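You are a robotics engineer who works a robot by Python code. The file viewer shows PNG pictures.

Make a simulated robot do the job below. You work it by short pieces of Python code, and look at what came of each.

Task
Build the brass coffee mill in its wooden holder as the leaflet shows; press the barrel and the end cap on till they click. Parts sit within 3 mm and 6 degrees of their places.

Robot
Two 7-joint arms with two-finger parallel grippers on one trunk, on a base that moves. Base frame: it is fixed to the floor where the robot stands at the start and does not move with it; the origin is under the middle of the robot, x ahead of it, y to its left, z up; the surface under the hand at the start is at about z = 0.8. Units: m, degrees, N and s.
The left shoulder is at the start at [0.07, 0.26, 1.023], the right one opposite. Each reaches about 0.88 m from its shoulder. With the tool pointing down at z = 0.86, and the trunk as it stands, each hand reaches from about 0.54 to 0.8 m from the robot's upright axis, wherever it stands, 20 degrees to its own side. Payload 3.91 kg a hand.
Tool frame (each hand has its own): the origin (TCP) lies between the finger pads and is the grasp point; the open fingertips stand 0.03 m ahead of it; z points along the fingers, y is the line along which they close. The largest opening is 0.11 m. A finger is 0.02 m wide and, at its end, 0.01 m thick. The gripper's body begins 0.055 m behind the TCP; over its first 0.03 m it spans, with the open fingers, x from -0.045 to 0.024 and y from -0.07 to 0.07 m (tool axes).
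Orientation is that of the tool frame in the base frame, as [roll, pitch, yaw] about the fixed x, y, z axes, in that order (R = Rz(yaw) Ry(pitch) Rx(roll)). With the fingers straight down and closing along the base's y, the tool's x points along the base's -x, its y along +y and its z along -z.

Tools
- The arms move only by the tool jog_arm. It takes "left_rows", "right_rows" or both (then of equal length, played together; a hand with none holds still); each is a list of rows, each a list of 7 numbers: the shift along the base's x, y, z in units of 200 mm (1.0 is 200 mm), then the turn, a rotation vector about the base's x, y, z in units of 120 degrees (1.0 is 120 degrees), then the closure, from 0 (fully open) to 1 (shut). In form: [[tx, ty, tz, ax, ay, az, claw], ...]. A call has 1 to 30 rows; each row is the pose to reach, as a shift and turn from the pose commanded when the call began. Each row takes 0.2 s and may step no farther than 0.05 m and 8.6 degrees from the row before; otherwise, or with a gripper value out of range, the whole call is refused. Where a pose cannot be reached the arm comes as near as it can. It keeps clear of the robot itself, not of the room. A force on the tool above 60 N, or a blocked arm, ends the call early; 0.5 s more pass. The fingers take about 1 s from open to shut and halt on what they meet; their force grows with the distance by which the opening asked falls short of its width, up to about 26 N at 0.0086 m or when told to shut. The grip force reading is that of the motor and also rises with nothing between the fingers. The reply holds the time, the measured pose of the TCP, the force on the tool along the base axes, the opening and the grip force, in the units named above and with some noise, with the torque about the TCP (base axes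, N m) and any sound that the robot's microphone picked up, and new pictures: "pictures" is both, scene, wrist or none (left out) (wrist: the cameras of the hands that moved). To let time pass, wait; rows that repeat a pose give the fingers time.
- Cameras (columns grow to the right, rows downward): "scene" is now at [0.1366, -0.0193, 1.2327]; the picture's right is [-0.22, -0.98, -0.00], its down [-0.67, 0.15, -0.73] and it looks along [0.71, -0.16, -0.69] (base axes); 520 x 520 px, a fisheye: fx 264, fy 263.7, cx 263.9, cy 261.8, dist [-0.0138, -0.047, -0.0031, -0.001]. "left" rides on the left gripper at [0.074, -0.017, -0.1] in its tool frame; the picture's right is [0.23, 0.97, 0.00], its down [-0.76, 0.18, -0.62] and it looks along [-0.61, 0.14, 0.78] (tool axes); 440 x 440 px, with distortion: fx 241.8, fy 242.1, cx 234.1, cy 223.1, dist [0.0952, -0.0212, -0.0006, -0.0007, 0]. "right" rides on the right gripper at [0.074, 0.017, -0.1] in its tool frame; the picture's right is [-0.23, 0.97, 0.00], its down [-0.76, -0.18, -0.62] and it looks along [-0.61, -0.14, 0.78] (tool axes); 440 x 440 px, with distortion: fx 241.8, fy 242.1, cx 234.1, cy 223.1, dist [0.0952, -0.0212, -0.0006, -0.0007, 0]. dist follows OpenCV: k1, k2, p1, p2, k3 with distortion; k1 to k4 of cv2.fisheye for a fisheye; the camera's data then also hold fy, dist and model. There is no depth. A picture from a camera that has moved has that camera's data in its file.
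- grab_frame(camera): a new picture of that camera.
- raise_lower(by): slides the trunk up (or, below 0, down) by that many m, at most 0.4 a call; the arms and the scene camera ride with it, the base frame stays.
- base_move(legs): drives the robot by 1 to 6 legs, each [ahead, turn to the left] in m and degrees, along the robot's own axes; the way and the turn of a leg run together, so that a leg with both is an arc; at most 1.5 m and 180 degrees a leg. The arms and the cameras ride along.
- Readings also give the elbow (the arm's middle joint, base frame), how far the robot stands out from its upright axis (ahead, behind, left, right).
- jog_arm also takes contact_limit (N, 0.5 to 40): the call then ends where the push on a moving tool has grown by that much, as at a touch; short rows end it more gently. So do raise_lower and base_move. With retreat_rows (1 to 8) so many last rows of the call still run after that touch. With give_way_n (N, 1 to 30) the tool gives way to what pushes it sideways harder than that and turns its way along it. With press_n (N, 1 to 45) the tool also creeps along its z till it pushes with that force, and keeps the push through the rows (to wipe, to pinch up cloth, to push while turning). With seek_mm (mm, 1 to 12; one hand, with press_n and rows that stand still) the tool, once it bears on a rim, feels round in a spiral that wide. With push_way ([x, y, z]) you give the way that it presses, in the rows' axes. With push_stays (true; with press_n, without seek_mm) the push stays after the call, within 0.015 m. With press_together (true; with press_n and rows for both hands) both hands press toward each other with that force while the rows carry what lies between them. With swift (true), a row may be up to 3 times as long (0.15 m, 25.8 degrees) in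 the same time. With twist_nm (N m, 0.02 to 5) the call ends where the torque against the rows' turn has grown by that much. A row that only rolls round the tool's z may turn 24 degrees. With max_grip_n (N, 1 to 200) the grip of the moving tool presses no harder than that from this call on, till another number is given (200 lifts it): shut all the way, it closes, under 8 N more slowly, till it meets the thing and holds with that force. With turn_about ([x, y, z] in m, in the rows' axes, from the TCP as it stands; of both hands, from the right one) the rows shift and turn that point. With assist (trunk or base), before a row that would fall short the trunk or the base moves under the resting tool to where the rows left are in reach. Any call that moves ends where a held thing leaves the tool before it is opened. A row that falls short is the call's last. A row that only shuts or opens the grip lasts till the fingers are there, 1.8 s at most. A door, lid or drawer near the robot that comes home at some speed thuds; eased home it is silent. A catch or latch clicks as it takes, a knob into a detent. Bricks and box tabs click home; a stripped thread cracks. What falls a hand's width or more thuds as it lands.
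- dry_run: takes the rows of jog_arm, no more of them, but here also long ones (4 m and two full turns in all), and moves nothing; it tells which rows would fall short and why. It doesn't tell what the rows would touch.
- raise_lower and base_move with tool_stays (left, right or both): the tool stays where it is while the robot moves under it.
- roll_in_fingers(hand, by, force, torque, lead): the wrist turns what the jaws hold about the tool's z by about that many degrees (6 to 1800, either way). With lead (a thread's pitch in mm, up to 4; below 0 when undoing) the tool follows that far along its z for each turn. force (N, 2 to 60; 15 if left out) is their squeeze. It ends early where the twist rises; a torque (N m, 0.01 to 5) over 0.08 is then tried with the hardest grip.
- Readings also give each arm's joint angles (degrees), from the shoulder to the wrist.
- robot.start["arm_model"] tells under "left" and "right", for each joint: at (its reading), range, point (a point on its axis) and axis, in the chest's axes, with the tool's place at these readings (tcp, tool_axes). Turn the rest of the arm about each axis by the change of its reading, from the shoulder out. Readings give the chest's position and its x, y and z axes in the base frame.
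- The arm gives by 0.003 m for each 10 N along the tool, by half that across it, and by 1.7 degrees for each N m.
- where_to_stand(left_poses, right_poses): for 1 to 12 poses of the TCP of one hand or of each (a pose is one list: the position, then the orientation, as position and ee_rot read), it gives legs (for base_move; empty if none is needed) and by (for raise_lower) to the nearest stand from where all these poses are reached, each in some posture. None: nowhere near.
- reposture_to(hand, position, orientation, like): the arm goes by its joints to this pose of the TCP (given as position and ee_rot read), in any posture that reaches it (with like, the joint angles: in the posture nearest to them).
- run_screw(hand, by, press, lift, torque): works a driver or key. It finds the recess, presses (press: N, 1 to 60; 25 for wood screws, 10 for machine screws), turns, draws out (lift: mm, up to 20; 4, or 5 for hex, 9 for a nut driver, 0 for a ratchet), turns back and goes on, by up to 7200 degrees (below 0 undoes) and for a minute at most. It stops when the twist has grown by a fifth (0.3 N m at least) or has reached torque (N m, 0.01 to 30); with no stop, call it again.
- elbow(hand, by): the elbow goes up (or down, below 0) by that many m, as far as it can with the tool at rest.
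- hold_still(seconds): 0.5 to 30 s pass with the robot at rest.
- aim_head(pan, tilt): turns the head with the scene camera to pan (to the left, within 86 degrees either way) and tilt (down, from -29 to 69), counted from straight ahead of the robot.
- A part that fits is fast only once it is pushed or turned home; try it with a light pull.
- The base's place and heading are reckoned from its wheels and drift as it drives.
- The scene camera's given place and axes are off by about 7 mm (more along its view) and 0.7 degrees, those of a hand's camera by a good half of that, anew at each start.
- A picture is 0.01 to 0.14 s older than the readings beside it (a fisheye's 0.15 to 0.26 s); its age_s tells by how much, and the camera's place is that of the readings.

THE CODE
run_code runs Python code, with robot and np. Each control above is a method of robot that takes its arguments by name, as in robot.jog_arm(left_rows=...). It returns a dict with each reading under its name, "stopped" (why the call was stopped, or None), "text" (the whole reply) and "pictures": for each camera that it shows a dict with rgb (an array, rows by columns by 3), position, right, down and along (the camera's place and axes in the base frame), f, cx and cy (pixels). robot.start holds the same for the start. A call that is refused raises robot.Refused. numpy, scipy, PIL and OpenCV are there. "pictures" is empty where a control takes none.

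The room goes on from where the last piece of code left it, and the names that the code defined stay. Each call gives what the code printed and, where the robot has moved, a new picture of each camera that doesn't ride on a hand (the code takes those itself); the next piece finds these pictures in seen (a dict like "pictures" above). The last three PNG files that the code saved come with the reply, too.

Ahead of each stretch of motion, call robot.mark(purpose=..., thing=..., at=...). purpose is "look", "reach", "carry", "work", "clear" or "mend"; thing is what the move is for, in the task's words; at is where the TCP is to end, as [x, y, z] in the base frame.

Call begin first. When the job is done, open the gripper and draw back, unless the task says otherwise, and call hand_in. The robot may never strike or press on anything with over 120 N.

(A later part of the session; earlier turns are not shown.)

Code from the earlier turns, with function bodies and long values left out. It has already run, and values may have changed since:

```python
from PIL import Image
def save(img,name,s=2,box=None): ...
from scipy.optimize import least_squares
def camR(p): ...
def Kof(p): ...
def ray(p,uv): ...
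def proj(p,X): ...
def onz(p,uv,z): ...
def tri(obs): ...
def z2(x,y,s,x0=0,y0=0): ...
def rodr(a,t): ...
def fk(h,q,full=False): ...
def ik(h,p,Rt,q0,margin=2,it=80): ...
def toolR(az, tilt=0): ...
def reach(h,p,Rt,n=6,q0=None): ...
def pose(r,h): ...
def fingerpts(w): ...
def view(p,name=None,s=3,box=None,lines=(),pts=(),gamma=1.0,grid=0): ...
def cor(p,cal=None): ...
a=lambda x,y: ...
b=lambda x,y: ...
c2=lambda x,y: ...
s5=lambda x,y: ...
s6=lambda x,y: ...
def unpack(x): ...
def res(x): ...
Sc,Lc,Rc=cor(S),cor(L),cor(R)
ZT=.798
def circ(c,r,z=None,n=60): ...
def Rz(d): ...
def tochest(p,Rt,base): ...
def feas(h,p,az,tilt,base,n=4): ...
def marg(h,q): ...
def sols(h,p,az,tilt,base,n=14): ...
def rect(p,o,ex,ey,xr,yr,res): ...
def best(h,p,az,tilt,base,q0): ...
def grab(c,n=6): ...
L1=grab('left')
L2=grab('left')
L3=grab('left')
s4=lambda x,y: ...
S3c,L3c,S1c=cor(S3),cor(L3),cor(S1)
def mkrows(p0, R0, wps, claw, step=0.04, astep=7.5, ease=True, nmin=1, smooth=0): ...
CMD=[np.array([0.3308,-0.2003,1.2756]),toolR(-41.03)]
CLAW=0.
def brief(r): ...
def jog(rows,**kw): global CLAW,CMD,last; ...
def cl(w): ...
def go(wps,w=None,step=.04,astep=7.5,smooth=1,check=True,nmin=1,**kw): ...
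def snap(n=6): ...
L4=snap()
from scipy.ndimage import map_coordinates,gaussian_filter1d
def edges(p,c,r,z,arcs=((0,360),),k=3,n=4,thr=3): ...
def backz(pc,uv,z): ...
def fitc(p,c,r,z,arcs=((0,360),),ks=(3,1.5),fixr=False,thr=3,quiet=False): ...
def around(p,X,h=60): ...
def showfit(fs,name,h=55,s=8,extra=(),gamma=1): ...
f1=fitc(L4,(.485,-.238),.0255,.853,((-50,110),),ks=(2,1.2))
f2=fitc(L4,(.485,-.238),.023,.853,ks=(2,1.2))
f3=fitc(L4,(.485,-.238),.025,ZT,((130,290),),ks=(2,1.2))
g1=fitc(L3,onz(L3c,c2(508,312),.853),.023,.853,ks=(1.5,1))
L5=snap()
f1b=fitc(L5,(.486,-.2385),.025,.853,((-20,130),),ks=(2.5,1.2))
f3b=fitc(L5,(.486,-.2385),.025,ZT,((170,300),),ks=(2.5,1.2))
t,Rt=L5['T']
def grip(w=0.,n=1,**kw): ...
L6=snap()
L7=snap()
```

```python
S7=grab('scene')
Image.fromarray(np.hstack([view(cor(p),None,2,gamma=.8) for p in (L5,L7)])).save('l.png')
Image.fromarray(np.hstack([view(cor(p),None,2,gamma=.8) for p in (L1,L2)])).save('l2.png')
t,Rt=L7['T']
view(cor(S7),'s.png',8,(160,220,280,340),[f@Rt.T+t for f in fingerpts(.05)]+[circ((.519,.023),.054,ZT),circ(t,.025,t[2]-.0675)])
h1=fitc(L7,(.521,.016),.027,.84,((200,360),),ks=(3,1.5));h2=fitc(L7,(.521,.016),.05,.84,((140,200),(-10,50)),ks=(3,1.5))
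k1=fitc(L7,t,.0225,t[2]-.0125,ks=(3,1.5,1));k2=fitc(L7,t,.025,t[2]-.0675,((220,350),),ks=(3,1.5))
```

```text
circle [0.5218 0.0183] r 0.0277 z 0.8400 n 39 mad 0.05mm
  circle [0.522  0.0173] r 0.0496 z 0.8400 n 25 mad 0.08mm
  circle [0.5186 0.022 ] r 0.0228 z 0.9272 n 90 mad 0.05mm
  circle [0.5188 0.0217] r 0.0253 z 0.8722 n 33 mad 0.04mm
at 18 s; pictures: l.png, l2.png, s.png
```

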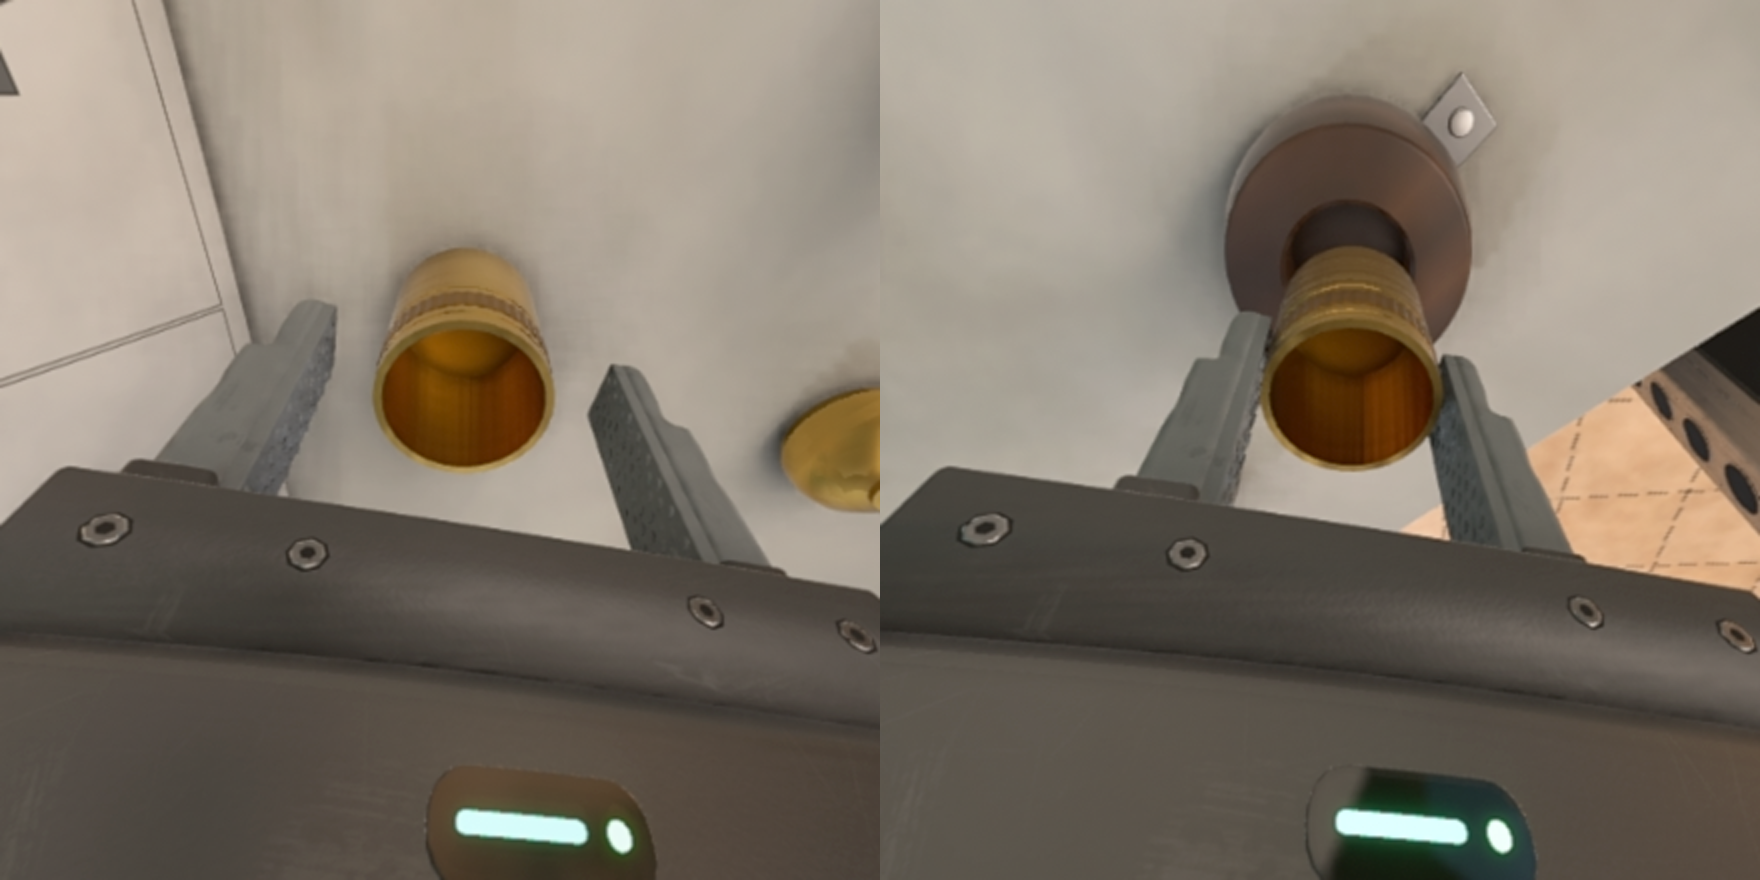

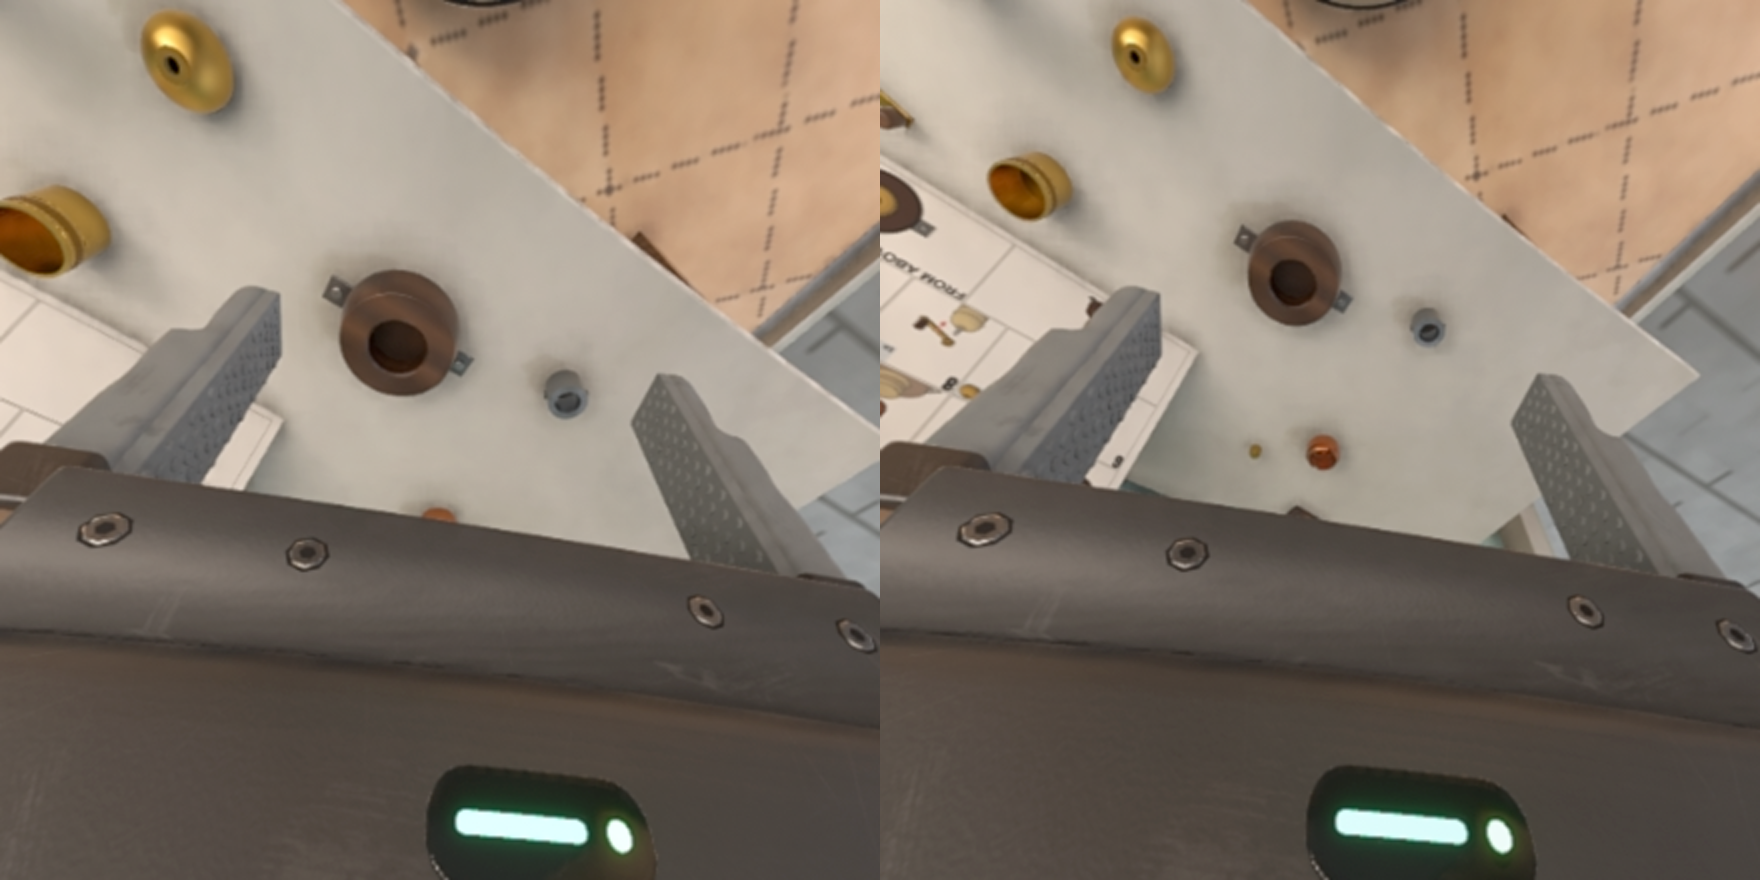

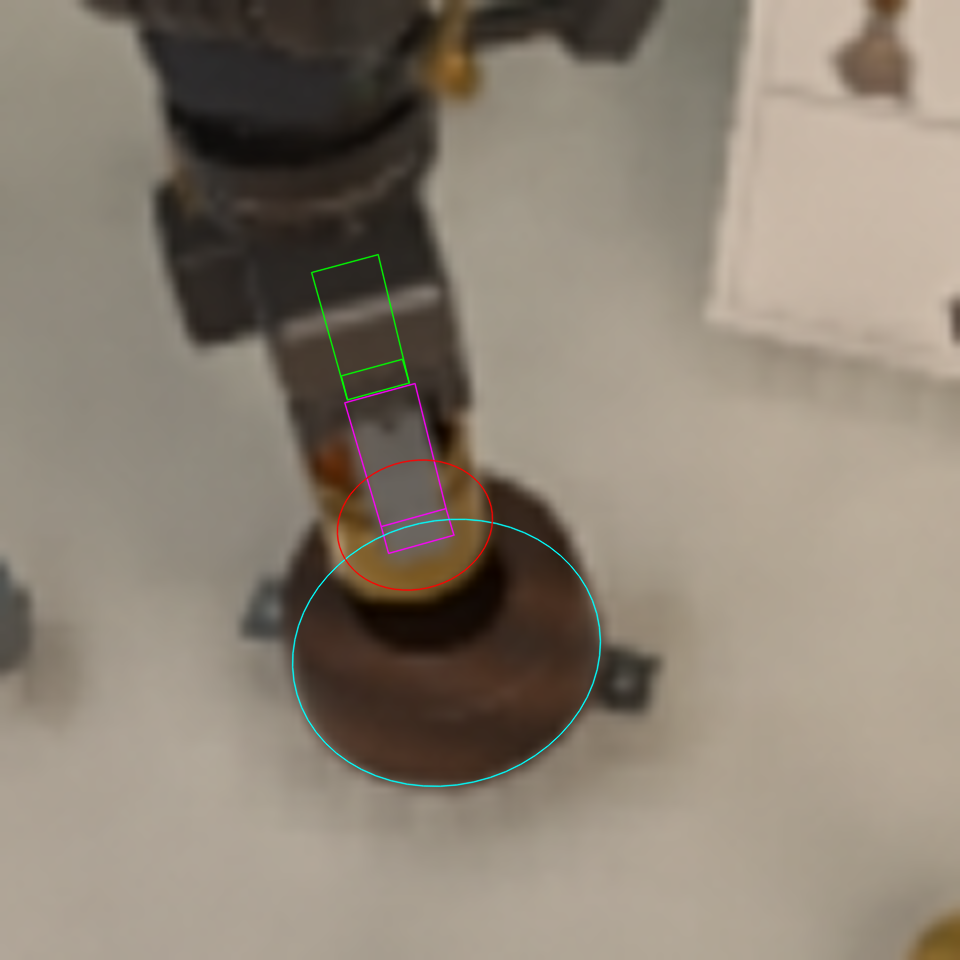

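```python
h3=fitc(L7,(.522,.0175),.0496,.84,((140,410),),ks=(1.5,1));h4=fitc(L7,(.522,.0175),.055,ZT,((200,235),(260,360)),ks=(2.5,1.2))
d=np.r_[h3['c']-k2['c'],0];print(d)
tgt=CMD[0]+d;tgt[2]=.914
go([(tgt,CMD[1])],step=.015)
L8=snap();t,Rt=L8['T']
h3b=fitc(L8,h3['c'],.0496,.84,((160,390),),ks=(3,1));h4b=fitc(L8,h4['c'],h4['r'],ZT,((210,235),(260,350)),ks=(2.5,1.2));k2b=fitc(L8,t,.025,t[2]-.0675,((220,350),),ks=(3,1.5));k1b=fitc(L8,t,.0225,t[2]-.0125,ks=(3,1.5,1))
showfit([h3b,h4b,k2b,k1b],'l.png',110,4,gamma=.7)
```

```text
circle [0.522  0.0174] r 0.0496 z 0.8400 n 58 mad 0.10mm
  circle [0.5214 0.0201] r 0.0566 z 0.7980 n 28 mad 0.19mm
[ 0.0032 -0.0043  0.    ]
t: 18.7 | position: [0.5214, 0.019, 0.9139] | ee_rot: [-179.8, -0.1, -80.2] | force: [0.9, -0.2, -2.7] | wrist_torque: [0.02, 0.01, 0.0] | gripper_width: 0.0494 | finger_force: 26.3 | joint angles: [102.2, 56.8, -118.2, 131.2, -72.1, -6.8, -57.4] | left joints allow a turn about the tool's z of: [110.0, -230.0]
  meas-cmd mm [-0.8  0.3 -0.1] deg [-0.06 -0.21 -0.2 ]
  snap tcp [0.5214 0.019  0.9139] [0.5233 0.0184 0.9147] cmd [0.5222 0.0187 0.914 ]
  circle [0.5222 0.0186] r 0.0496 z 0.8400 n 50 mad 0.06mm
  circle [0.5216 0.0209] r 0.0562 z 0.7980 n 27 mad 0.16mm
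  circle [0.5212 0.0186] r 0.0253 z 0.8468 n 33 mad 0.02mm
  circle [0.5211 0.019 ] r 0.0228 z 0.9018 n 90 mad 0.05mm
at 19 s; pictures: scene, l.png
```

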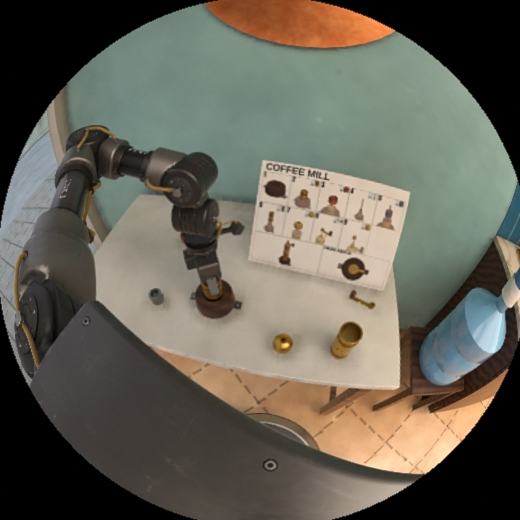

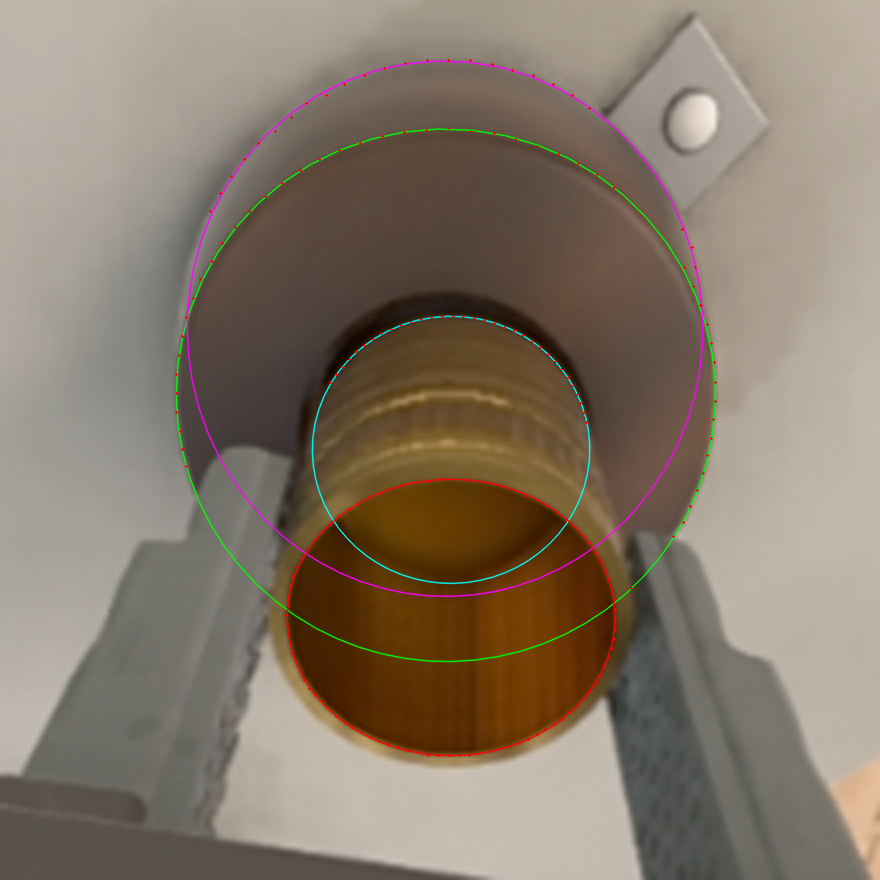

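```python
tgt=CMD[0]+[.001,.0003,0];tgt[2]=.873
go([((tgt[0],tgt[1],.910),CMD[1]),(tgt,CMD[1])],step=.004,smooth=0,contact_limit=5)
L9=snap();t,Rt=L9['T']
h3c=fitc(L9,h3b['c'],.0496,.84,((180,370),),ks=(4,1));k1c=fitc(L9,t,.0225,t[2]-.0125,ks=(3,1.5,1))
showfit([h3c,k1c],'l.png',110,4,gamma=.7)
```

```text
(cmd reset) stopped in row 5 (left hand): the force on the tool changed by as much as was asked; the commanded pose now lies on the row's line, as far along as the tool got
t: 20.3 | position: [0.5219, 0.0184, 0.9027] | ee_rot: [-179.9, -0.1, -80.2] | force: [0.2, -0.4, -0.8] | wrist_torque: [-0.01, 0.01, 0.01] | gripper_width: 0.0494 | finger_force: 25.8 | joint angles: [100.4, 56.7, -118.3, 130.2, -71.3, -8.2, -58.4] | left joints allow a turn about the tool's z of: [110.0, -230.0] | stopped in row 5 (left hand): the force on the tool changed by as much as was asked; the commanded pose now lies on the row's line, as far along as the tool got
  meas-cmd mm [0. 0. 0.] deg [0. 0. 0.]
  snap tcp [0.5219 0.0184 0.9027] [0.5243 0.0188 0.9028] cmd [0.5219 0.0184 0.9027]
  circle [0.522 0.018] r 0.0493 z 0.8400 n 42 mad 0.08mm
  circle [0.5218 0.0189] r 0.0228 z 0.8902 n 90 mad 0.05mm
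at 20 s; pictures: scene, l.png
```

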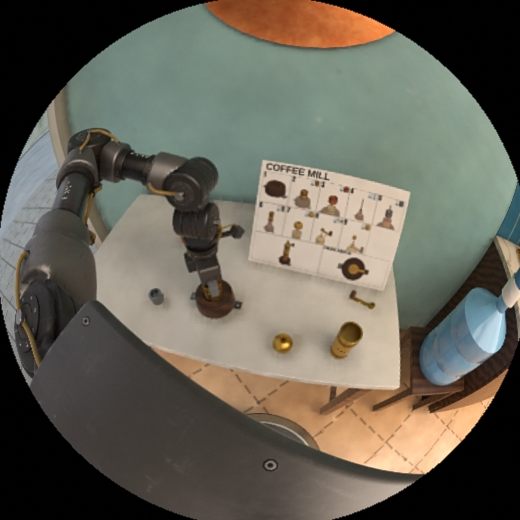

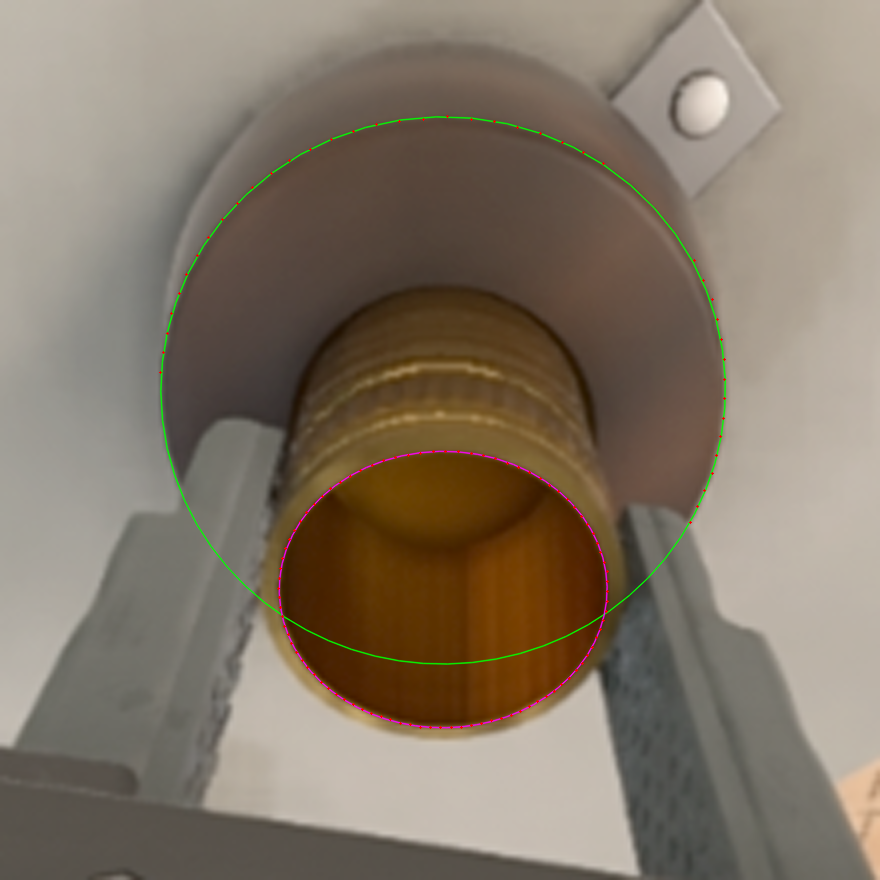

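```python
def rel(ds,w=None,**kw):
    return jog([[*(np.array(d[:3],float)/.2),*((np.array(d[3:6],float)/120) if len(d)>3 else (0,0,0)),CLAW if w is None else cl(w)] for d in ds],**kw)
rel([(-.0003,.0012,0)]+[(-.0003,.0012,-z) for z in np.arange(.003,.031,.003)],contact_limit=8)
L10=snap();t,Rt=L10['T']
h3d=fitc(L10,h3b['c'],.0496,.84,((180,370),),ks=(4,1));k1d=fitc(L10,t,.0225,t[2]-.0125,ks=(3,1.5,1))
showfit([h3d,k1d],'l.png',110,4,gamma=.7)
```

```text
(cmd reset) stopped in row 11 (left hand): the force on the tool changed by as much as was asked; the commanded pose now lies on the row's line, as far along as the tool got
t: 23.3 | position: [0.5222, 0.0208, 0.8778] | ee_rot: [-179.9, 0.0, -80.2] | force: [-0.3, 0.5, -2.3] | wrist_torque: [0.04, 0.01, 0.01] | gripper_width: 0.0494 | finger_force: 25.8 | joint angles: [96.1, 56.3, -118.7, 127.9, -69.0, -11.6, -60.6] | left joints allow a turn about the tool's z of: [110.0, -230.0] | stopped in row 11 (left hand): the force on the tool changed by as much as was asked; the commanded pose now lies on the row's line, as far along as the tool got
  meas-cmd mm [0. 0. 0.] deg [0. 0. 0.]
  snap tcp [0.5222 0.0208 0.8778] [0.523  0.019  0.8792] cmd [0.5222 0.0208 0.8778]
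  circle [0.5214 0.0192] r 0.0497 z 0.8400 n 43 mad 0.06mm
  circle [0.5213 0.0203] r 0.0228 z 0.8660 n 90 mad 0.06mm
at 23 s; pictures: scene, l.png
```

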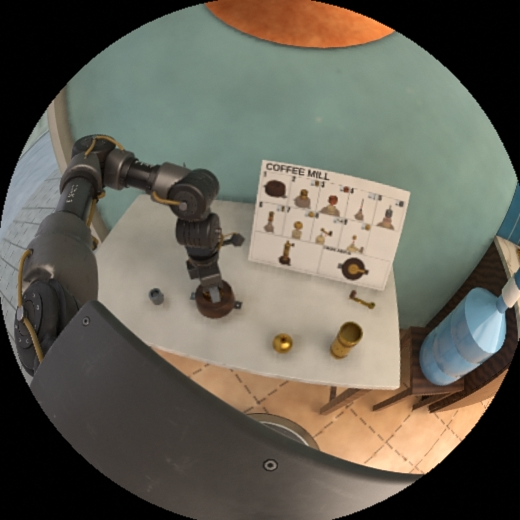

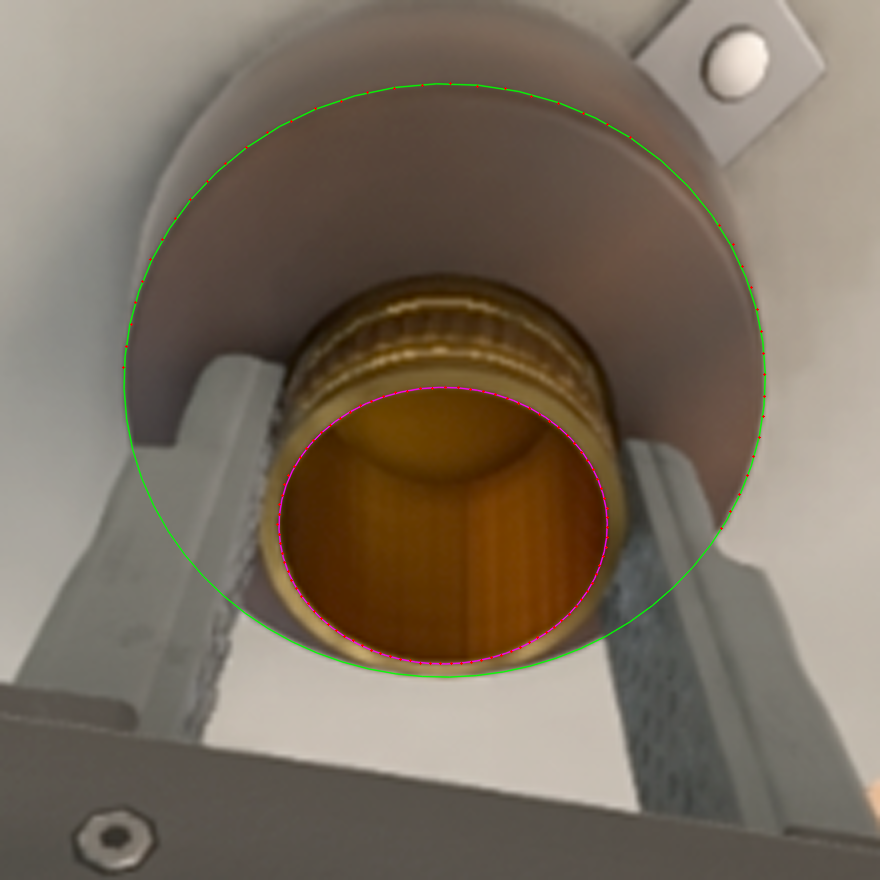

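```python
print(onz(S3c,s4(311,430),.815),onz(L3c,c2(849,365),.815))
robot.mark(purpose='clear',thing='brass cup',at=[.522,.02,.93])
grip(.075)
L11=snap();k11=fitc(L11,k1d['c'],.0228,.8655,ks=(2,1))
robot.mark(purpose='reach',thing='copper burr housing',at=[.77,.097,.84])
go([((.522,.02,.93),toolR(100)),((.768,.097,.92),toolR(110))],step=.04)
L12=snap()
view(cor(L12),'l.png',2)
view(cor(L12),'l2.png',8,around(L12,(.77,.097,.82),55),gamma=.7)
view(cor(L3),'l3.png',14,(395,160,440,205),gamma=.7)
```

```text
[0.7663 0.1006 0.815 ] [0.7704 0.1055 0.815 ]
t: 23.8 | position: [0.5224, 0.0179, 0.8776] | ee_rot: [-179.9, 0.0, -80.2] | force: [-0.7, -0.5, 0.2] | mean force: [-0.23, 0.38, -0.39] | wrist_torque: [-0.02, 0.01, -0.02] | gripper_width: 0.0755 | finger_force: 0.1 | joint angles: [96.1, 56.1, -118.7, 127.7, -69.0, -11.6, -60.5] | left joints allow a turn about the tool's z of: [110.0, -230.0]
  meas-cmd mm [ 0.2 -2.9 -0.2] deg [0. 0. 0.]
  snap tcp [0.5224 0.0179 0.8776] [0.5236 0.0182 0.8781] cmd [0.5222 0.0208 0.8778]
  circle [0.5218 0.0196] r 0.0227 z 0.8655 n 90 mad 0.06mm
t: 26.1 | position: [0.7676, 0.095, 0.9194] | ee_rot: [180.0, -0.1, -70.1] | force: [0.4, -1.1, -0.4] | wrist_torque: [-0.02, -0.04, -0.01] | gripper_width: 0.0755 | finger_force: 0.1 | joint angles: [101.5, 58.7, -120.5, 72.3, -72.0, 11.8, -105.3] | left joints allow a turn about the tool's z of: [70.0, -280.0]
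  meas-cmd mm [-0.4 -2.  -0.6] deg [-0.09 -0.03 -0.1 ]
  snap tcp [0.7676 0.095  0.9194] [0.77   0.0947 0.9198] cmd [0.768 0.097 0.92 ]
at 26 s; pictures: scene, l.png, l2.png, l3.png
```

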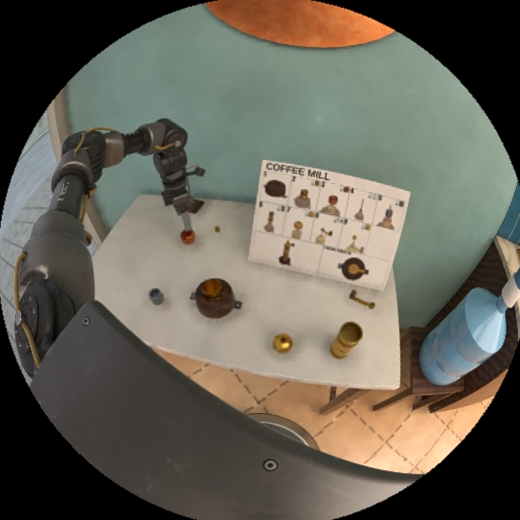

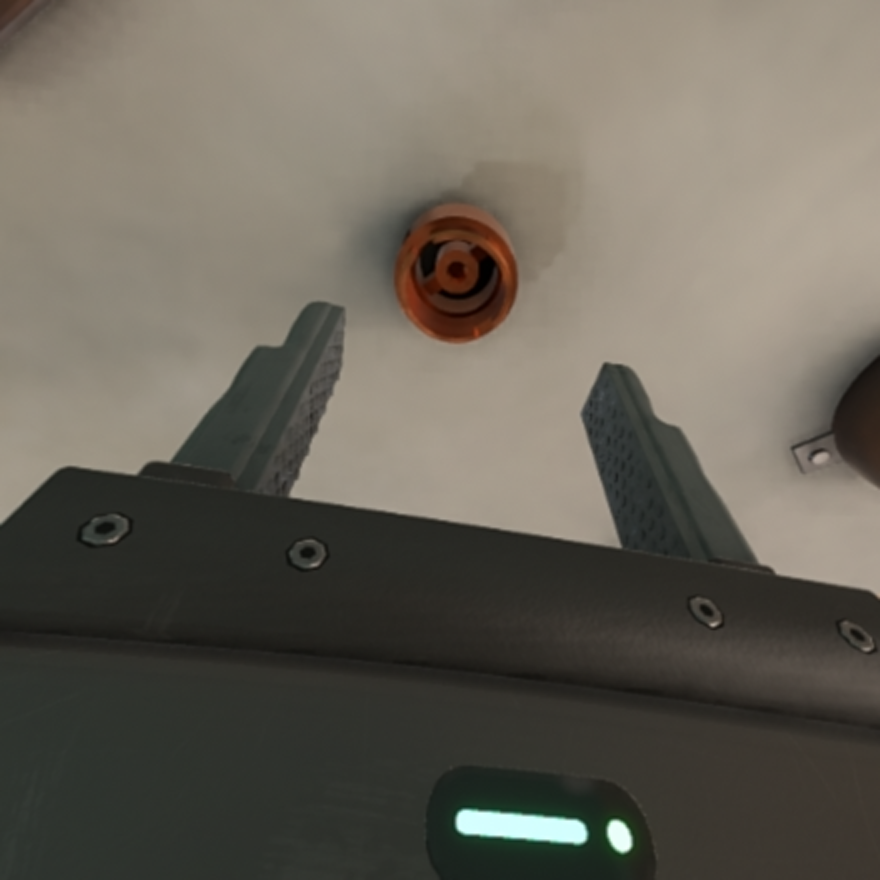

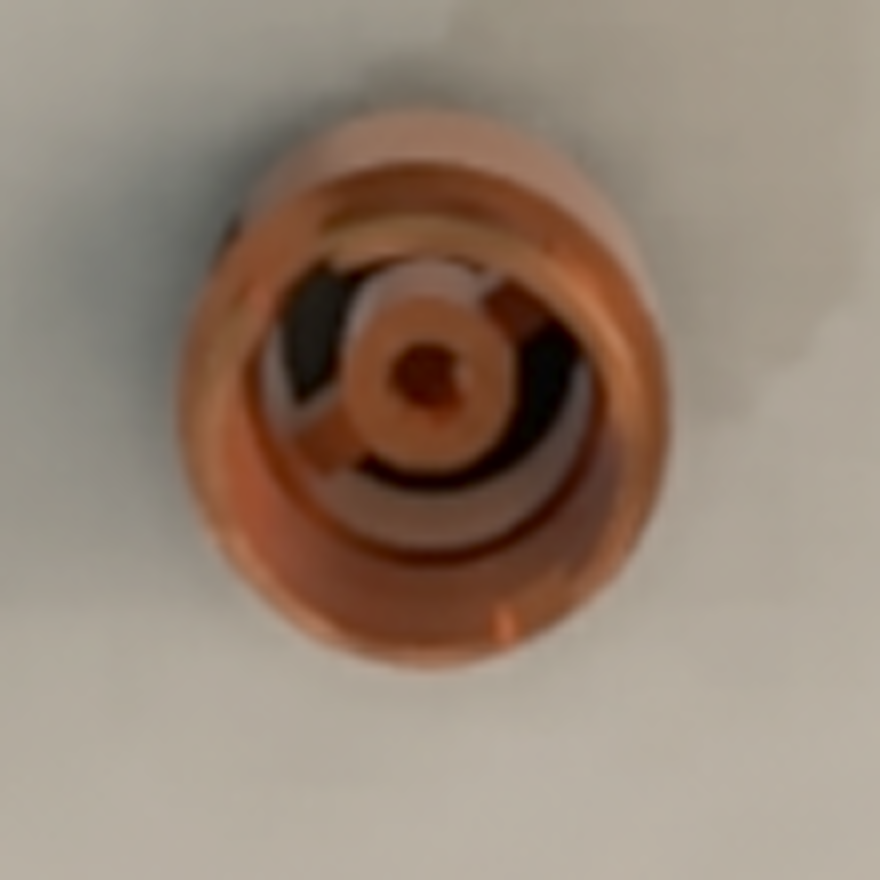

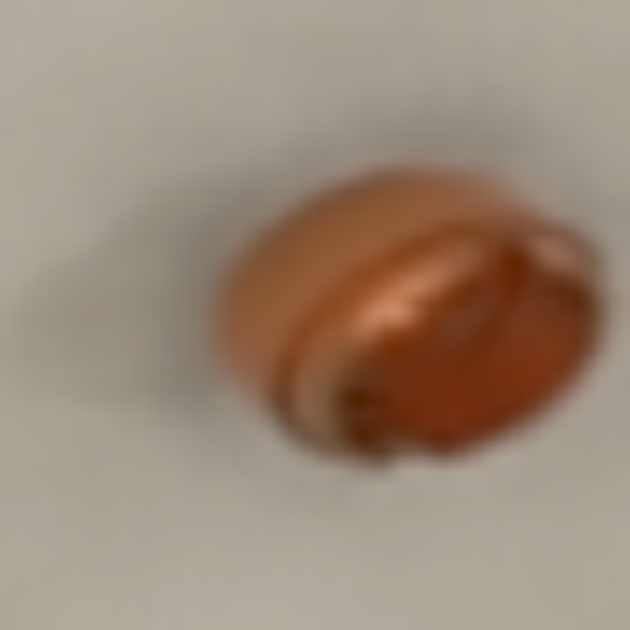

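```python
CMD[0]=CMD[0]+[.0004,-.0018,-.0002]
bx=around(L12,(.77,.097,.82),55);zz=lambda x,y:z2(x,y,8,*bx[:2]);pc=cor(L12)
def circ3(pc,uvs,z):
    Xe=backz(pc,np.array(uvs),z)[:,:2];A=np.c_[2*Xe,np.ones(len(Xe))];s=np.linalg.lstsq(A,(Xe**2).sum(1),rcond=None)[0];return s[:2],np.sqrt(s[2]+s[0]**2+s[1]**2)
c,r=circ3(pc,[zz(178,410),zz(425,160),zz(672,410),zz(250,230),zz(600,235)],.822);sh=fitc(L12,c,r,.822,((170,400),),ks=(1,1))
c,r=circ3(pc,[zz(250,575),zz(425,672),zz(330,645),zz(490,660),zz(620,560)],.832);tp=fitc(L12,c,r,.832,((45,115),),ks=(1,1));print(c,r)
print('top inner',circ3(pc,[zz(425,258),zz(228,450),zz(425,650),zz(622,450)],.832))
c,r=circ3(pc,[zz(425,105),zz(300,150),zz(540,148),zz(250,200)],ZT);bt=fitc(L12,c,r,ZT,((240,325),),ks=(1,1));print(c,r)
for z in (.805,.81,.815): print('hub',z,circ3(pc,[zz(428,297),zz(340,385),zz(515,385),zz(428,473)],z))
a1,a2=backz(pc,np.array([zz(325,442),zz(520,305)]),.805);print('bridge',np.degrees(np.arctan2(*(a2-a1)[1::-1])))
a1,a2=backz(pc,np.array([zz(295,275),zz(545,625)]),.832);print('notch',np.degrees(np.arctan2(*(a2-a1)[1::-1])))
# tab direction
pc7=cor(L7);sR=onz(pc7,c2(1461-880,122),.801);sL=onz(pc,c2(821,457),.801);print(sR,sL,np.degrees(np.arctan2(*(sL-sR)[1::-1])),np.degrees(np.arctan2(.018-sR[1],.522-sR[0])))
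cc=onz(Sc,s5(427,275),.815)
view(Sc,'s.png',20,(158,208,192,242),[circ(cc,.022,ZT),circ(cc,.025,.803),circ(cc,.025,.822),circ(cc,.022,.832)])
view(Sc,'s2.png',20,(158,208,192,242))
```

```text
circle [0.7734 0.0967] r 0.0254 z 0.8220 n 57 mad 0.07mm
  circle [0.7745 0.0949] r 0.0230 z 0.8320 n 18 mad 0.06mm
[0.773  0.0961] 0.021496211381219054
top inner (array([0.7733, 0.0961]), np.float64(0.019365593566282376))
  circle [0.7723 0.0983] r 0.0262 z 0.7980 n 22 mad 0.07mm
[0.7747 0.0954] 0.022784834834362593
hub 0.805 (array([0.7727, 0.0977]), np.float64(0.009506850675119322))
hub 0.81 (array([0.7735, 0.0962]), np.float64(0.009286297129293568))
hub 0.815 (array([0.7744, 0.0946]), np.float64(0.009065743583288703))
bridge -113.24707609095637
notch 157.64240529369516
[ 0.4974 -0.0418  0.801 ] [0.5404 0.0778 0.801 ] 70.24958238733245 67.65388988010149
at 26 s; pictures: s.png, s2.png
```

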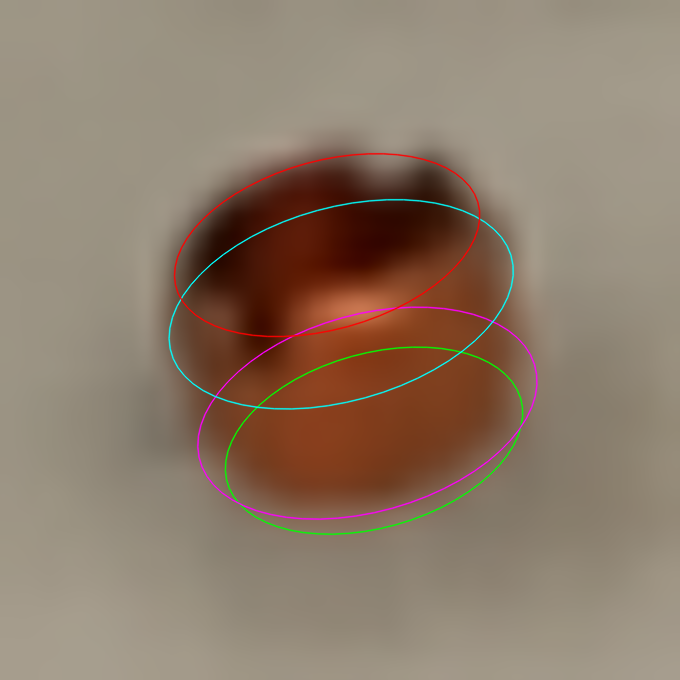

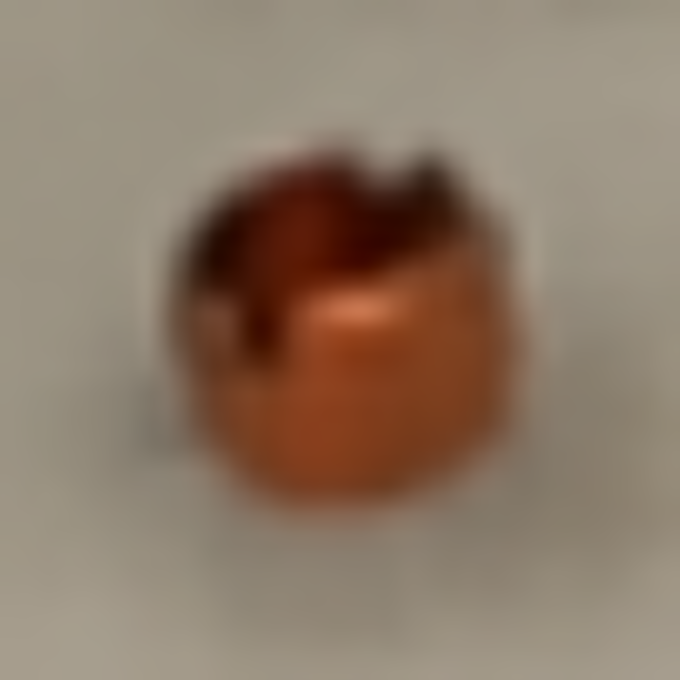

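```python
go([((.7733,.0965,.875),toolR(110)),((.7733,.0965,.838),toolR(110))],step=.025)
L13=snap();t,Rt=L13['T']
sh2=fitc(L13,(.7735,.0963),.0253,.823,((200,380),),ks=(2,1));bt2=fitc(L13,(.7735,.0963),.0253,.803,((235,325),),ks=(2,1))
showfit([sh2,bt2],'l.png',60,8,[circ((.7735,.0963),.022,.832)],gamma=.7)
```

```text
t: 27.7 | position: [0.7734, 0.0961, 0.8373] | ee_rot: [-179.9, -0.1, -70.1] | force: [0.3, 0.1, -0.3] | wrist_torque: [0.02, 0.01, 0.01] | gripper_width: 0.0755 | finger_force: 0.1 | joint angles: [90.5, 55.5, -122.4, 65.9, -60.5, 12.6, -105.4] | left joints allow a turn about the tool's z of: [70.0, -290.0]
  meas-cmd mm [ 0.1 -0.4 -0.7] deg [-0.06 -0.13 -0.1 ]
  snap tcp [0.7734 0.0961 0.8373] [0.7742 0.0955 0.836 ] cmd [0.7733 0.0965 0.838 ]
  circle [0.7734 0.0969] r 0.0255 z 0.8230 n 44 mad 0.05mm
  circle [0.7728 0.0977] r 0.0261 z 0.8030 n 23 mad 0.03mm
at 28 s; pictures: scene, l.png
```

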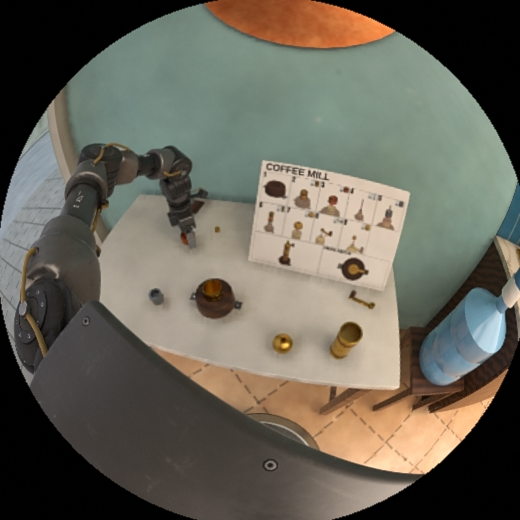

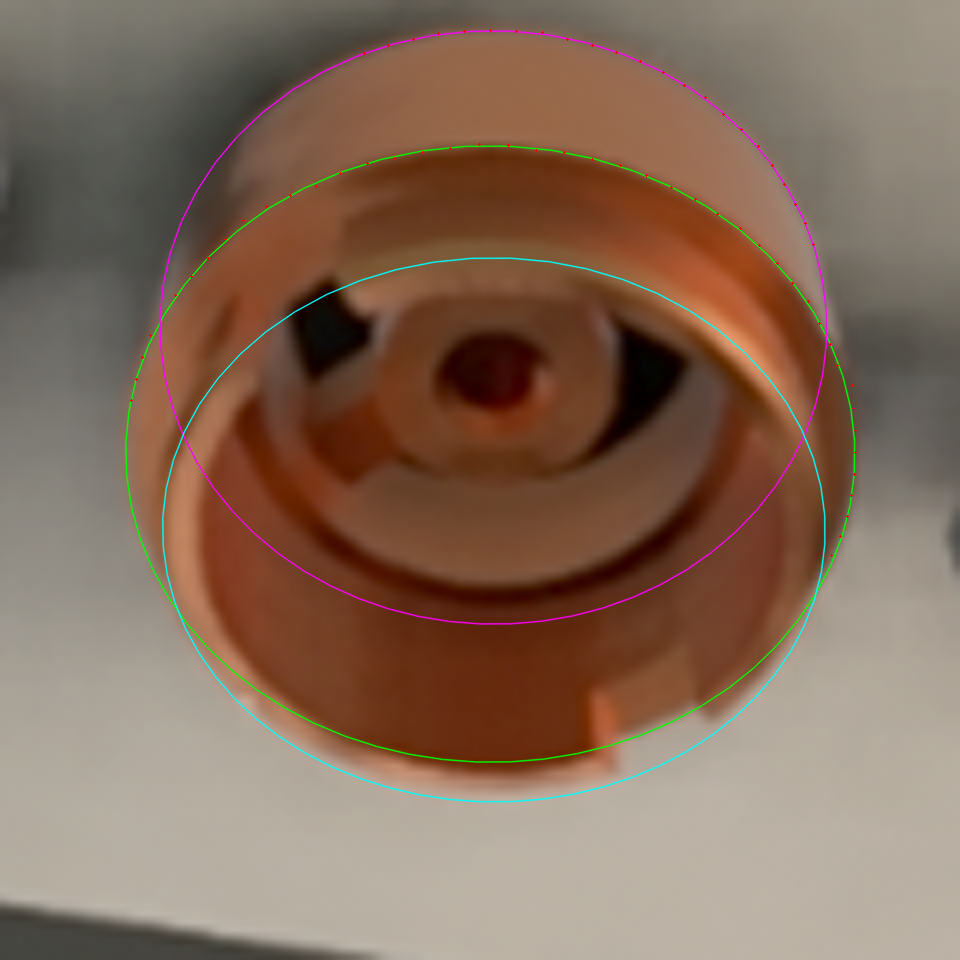

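```python
grip(0)
L14=snap()
robot.mark(purpose='carry',thing='copper burr housing onto the cup',at=[.522,.019,.899])
go([((.772,.096,.90),toolR(118)),((.65,.06,.935),toolR(160)),((.522,.0195,.925),toolR(201))],step=.035)
L15=snap();t,Rt=L15['T']
dzs=.823-(L13['T'][0][2]+L14['T'][0][2])/2;print(dzs)
sh3=fitc(L15,t,.0255,t[2]+dzs,((291,471),),ks=(3,1));bt3=fitc(L15,t,.0255,t[2]+dzs-.02,((326,416),),ks=(3,1))
h5=fitc(L15,(.522,.019),.0497,.84,((260,480),),ks=(5,2,1))
showfit([sh3,bt3,h5],'l.png',100,5,[circ(h5['c'],.0253,.8655),circ(h5['c'],.0228,.8655)],gamma=.7)
```

```text
t: 28.8 | position: [0.7731, 0.0962, 0.8371] | ee_rot: [-179.9, -0.1, -69.8] | force: [-0.6, 0.0, 0.5] | mean force: [0.23, -0.03, 0.61] | wrist_torque: [-0.02, 0.01, 0.02] | gripper_width: 0.0488 | finger_force: 26.4 | joint angles: [90.5, 55.6, -122.2, 66.0, -60.5, 12.5, -105.1] | left joints allow a turn about the tool's z of: [70.0, -290.0]
  meas-cmd mm [-0.2 -0.3 -0.9] deg [-0.06 -0.13  0.2 ]
  snap tcp [0.7731 0.0962 0.8371] [0.7738 0.0963 0.8375] cmd [0.7733 0.0965 0.838 ]
t: 32.1 | position: [0.5228, 0.0206, 0.9238] | ee_rot: [-179.9, -0.1, 21.5] | force: [0.0, 0.1, -1.7] | wrist_torque: [-0.03, 0.0, 0.0] | gripper_width: 0.0488 | finger_force: 26.4 | joint angles: [102.0, 57.3, -116.3, 131.5, -73.7, -5.7, 44.4] | left joints allow a turn about the tool's z of: [210.0, -120.0]
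  meas-cmd mm [ 0.8  1.1 -1.2] deg [ 0.13 -0.06  0.5 ]
  snap tcp [0.5228 0.0206 0.9238] [0.5225 0.0184 0.9235] cmd [0.522  0.0195 0.925 ]
-0.013995305823848336
  circle [0.5218 0.0179] r 0.0256 z 0.9097 n 43 mad 0.06mm
  circle [0.5214 0.0173] r 0.0260 z 0.8897 n 23 mad 0.04mm
  circle [0.5257 0.0222] r 0.0495 z 0.8400 n 52 mad 0.07mm
at 32 s; pictures: scene, l.png
```

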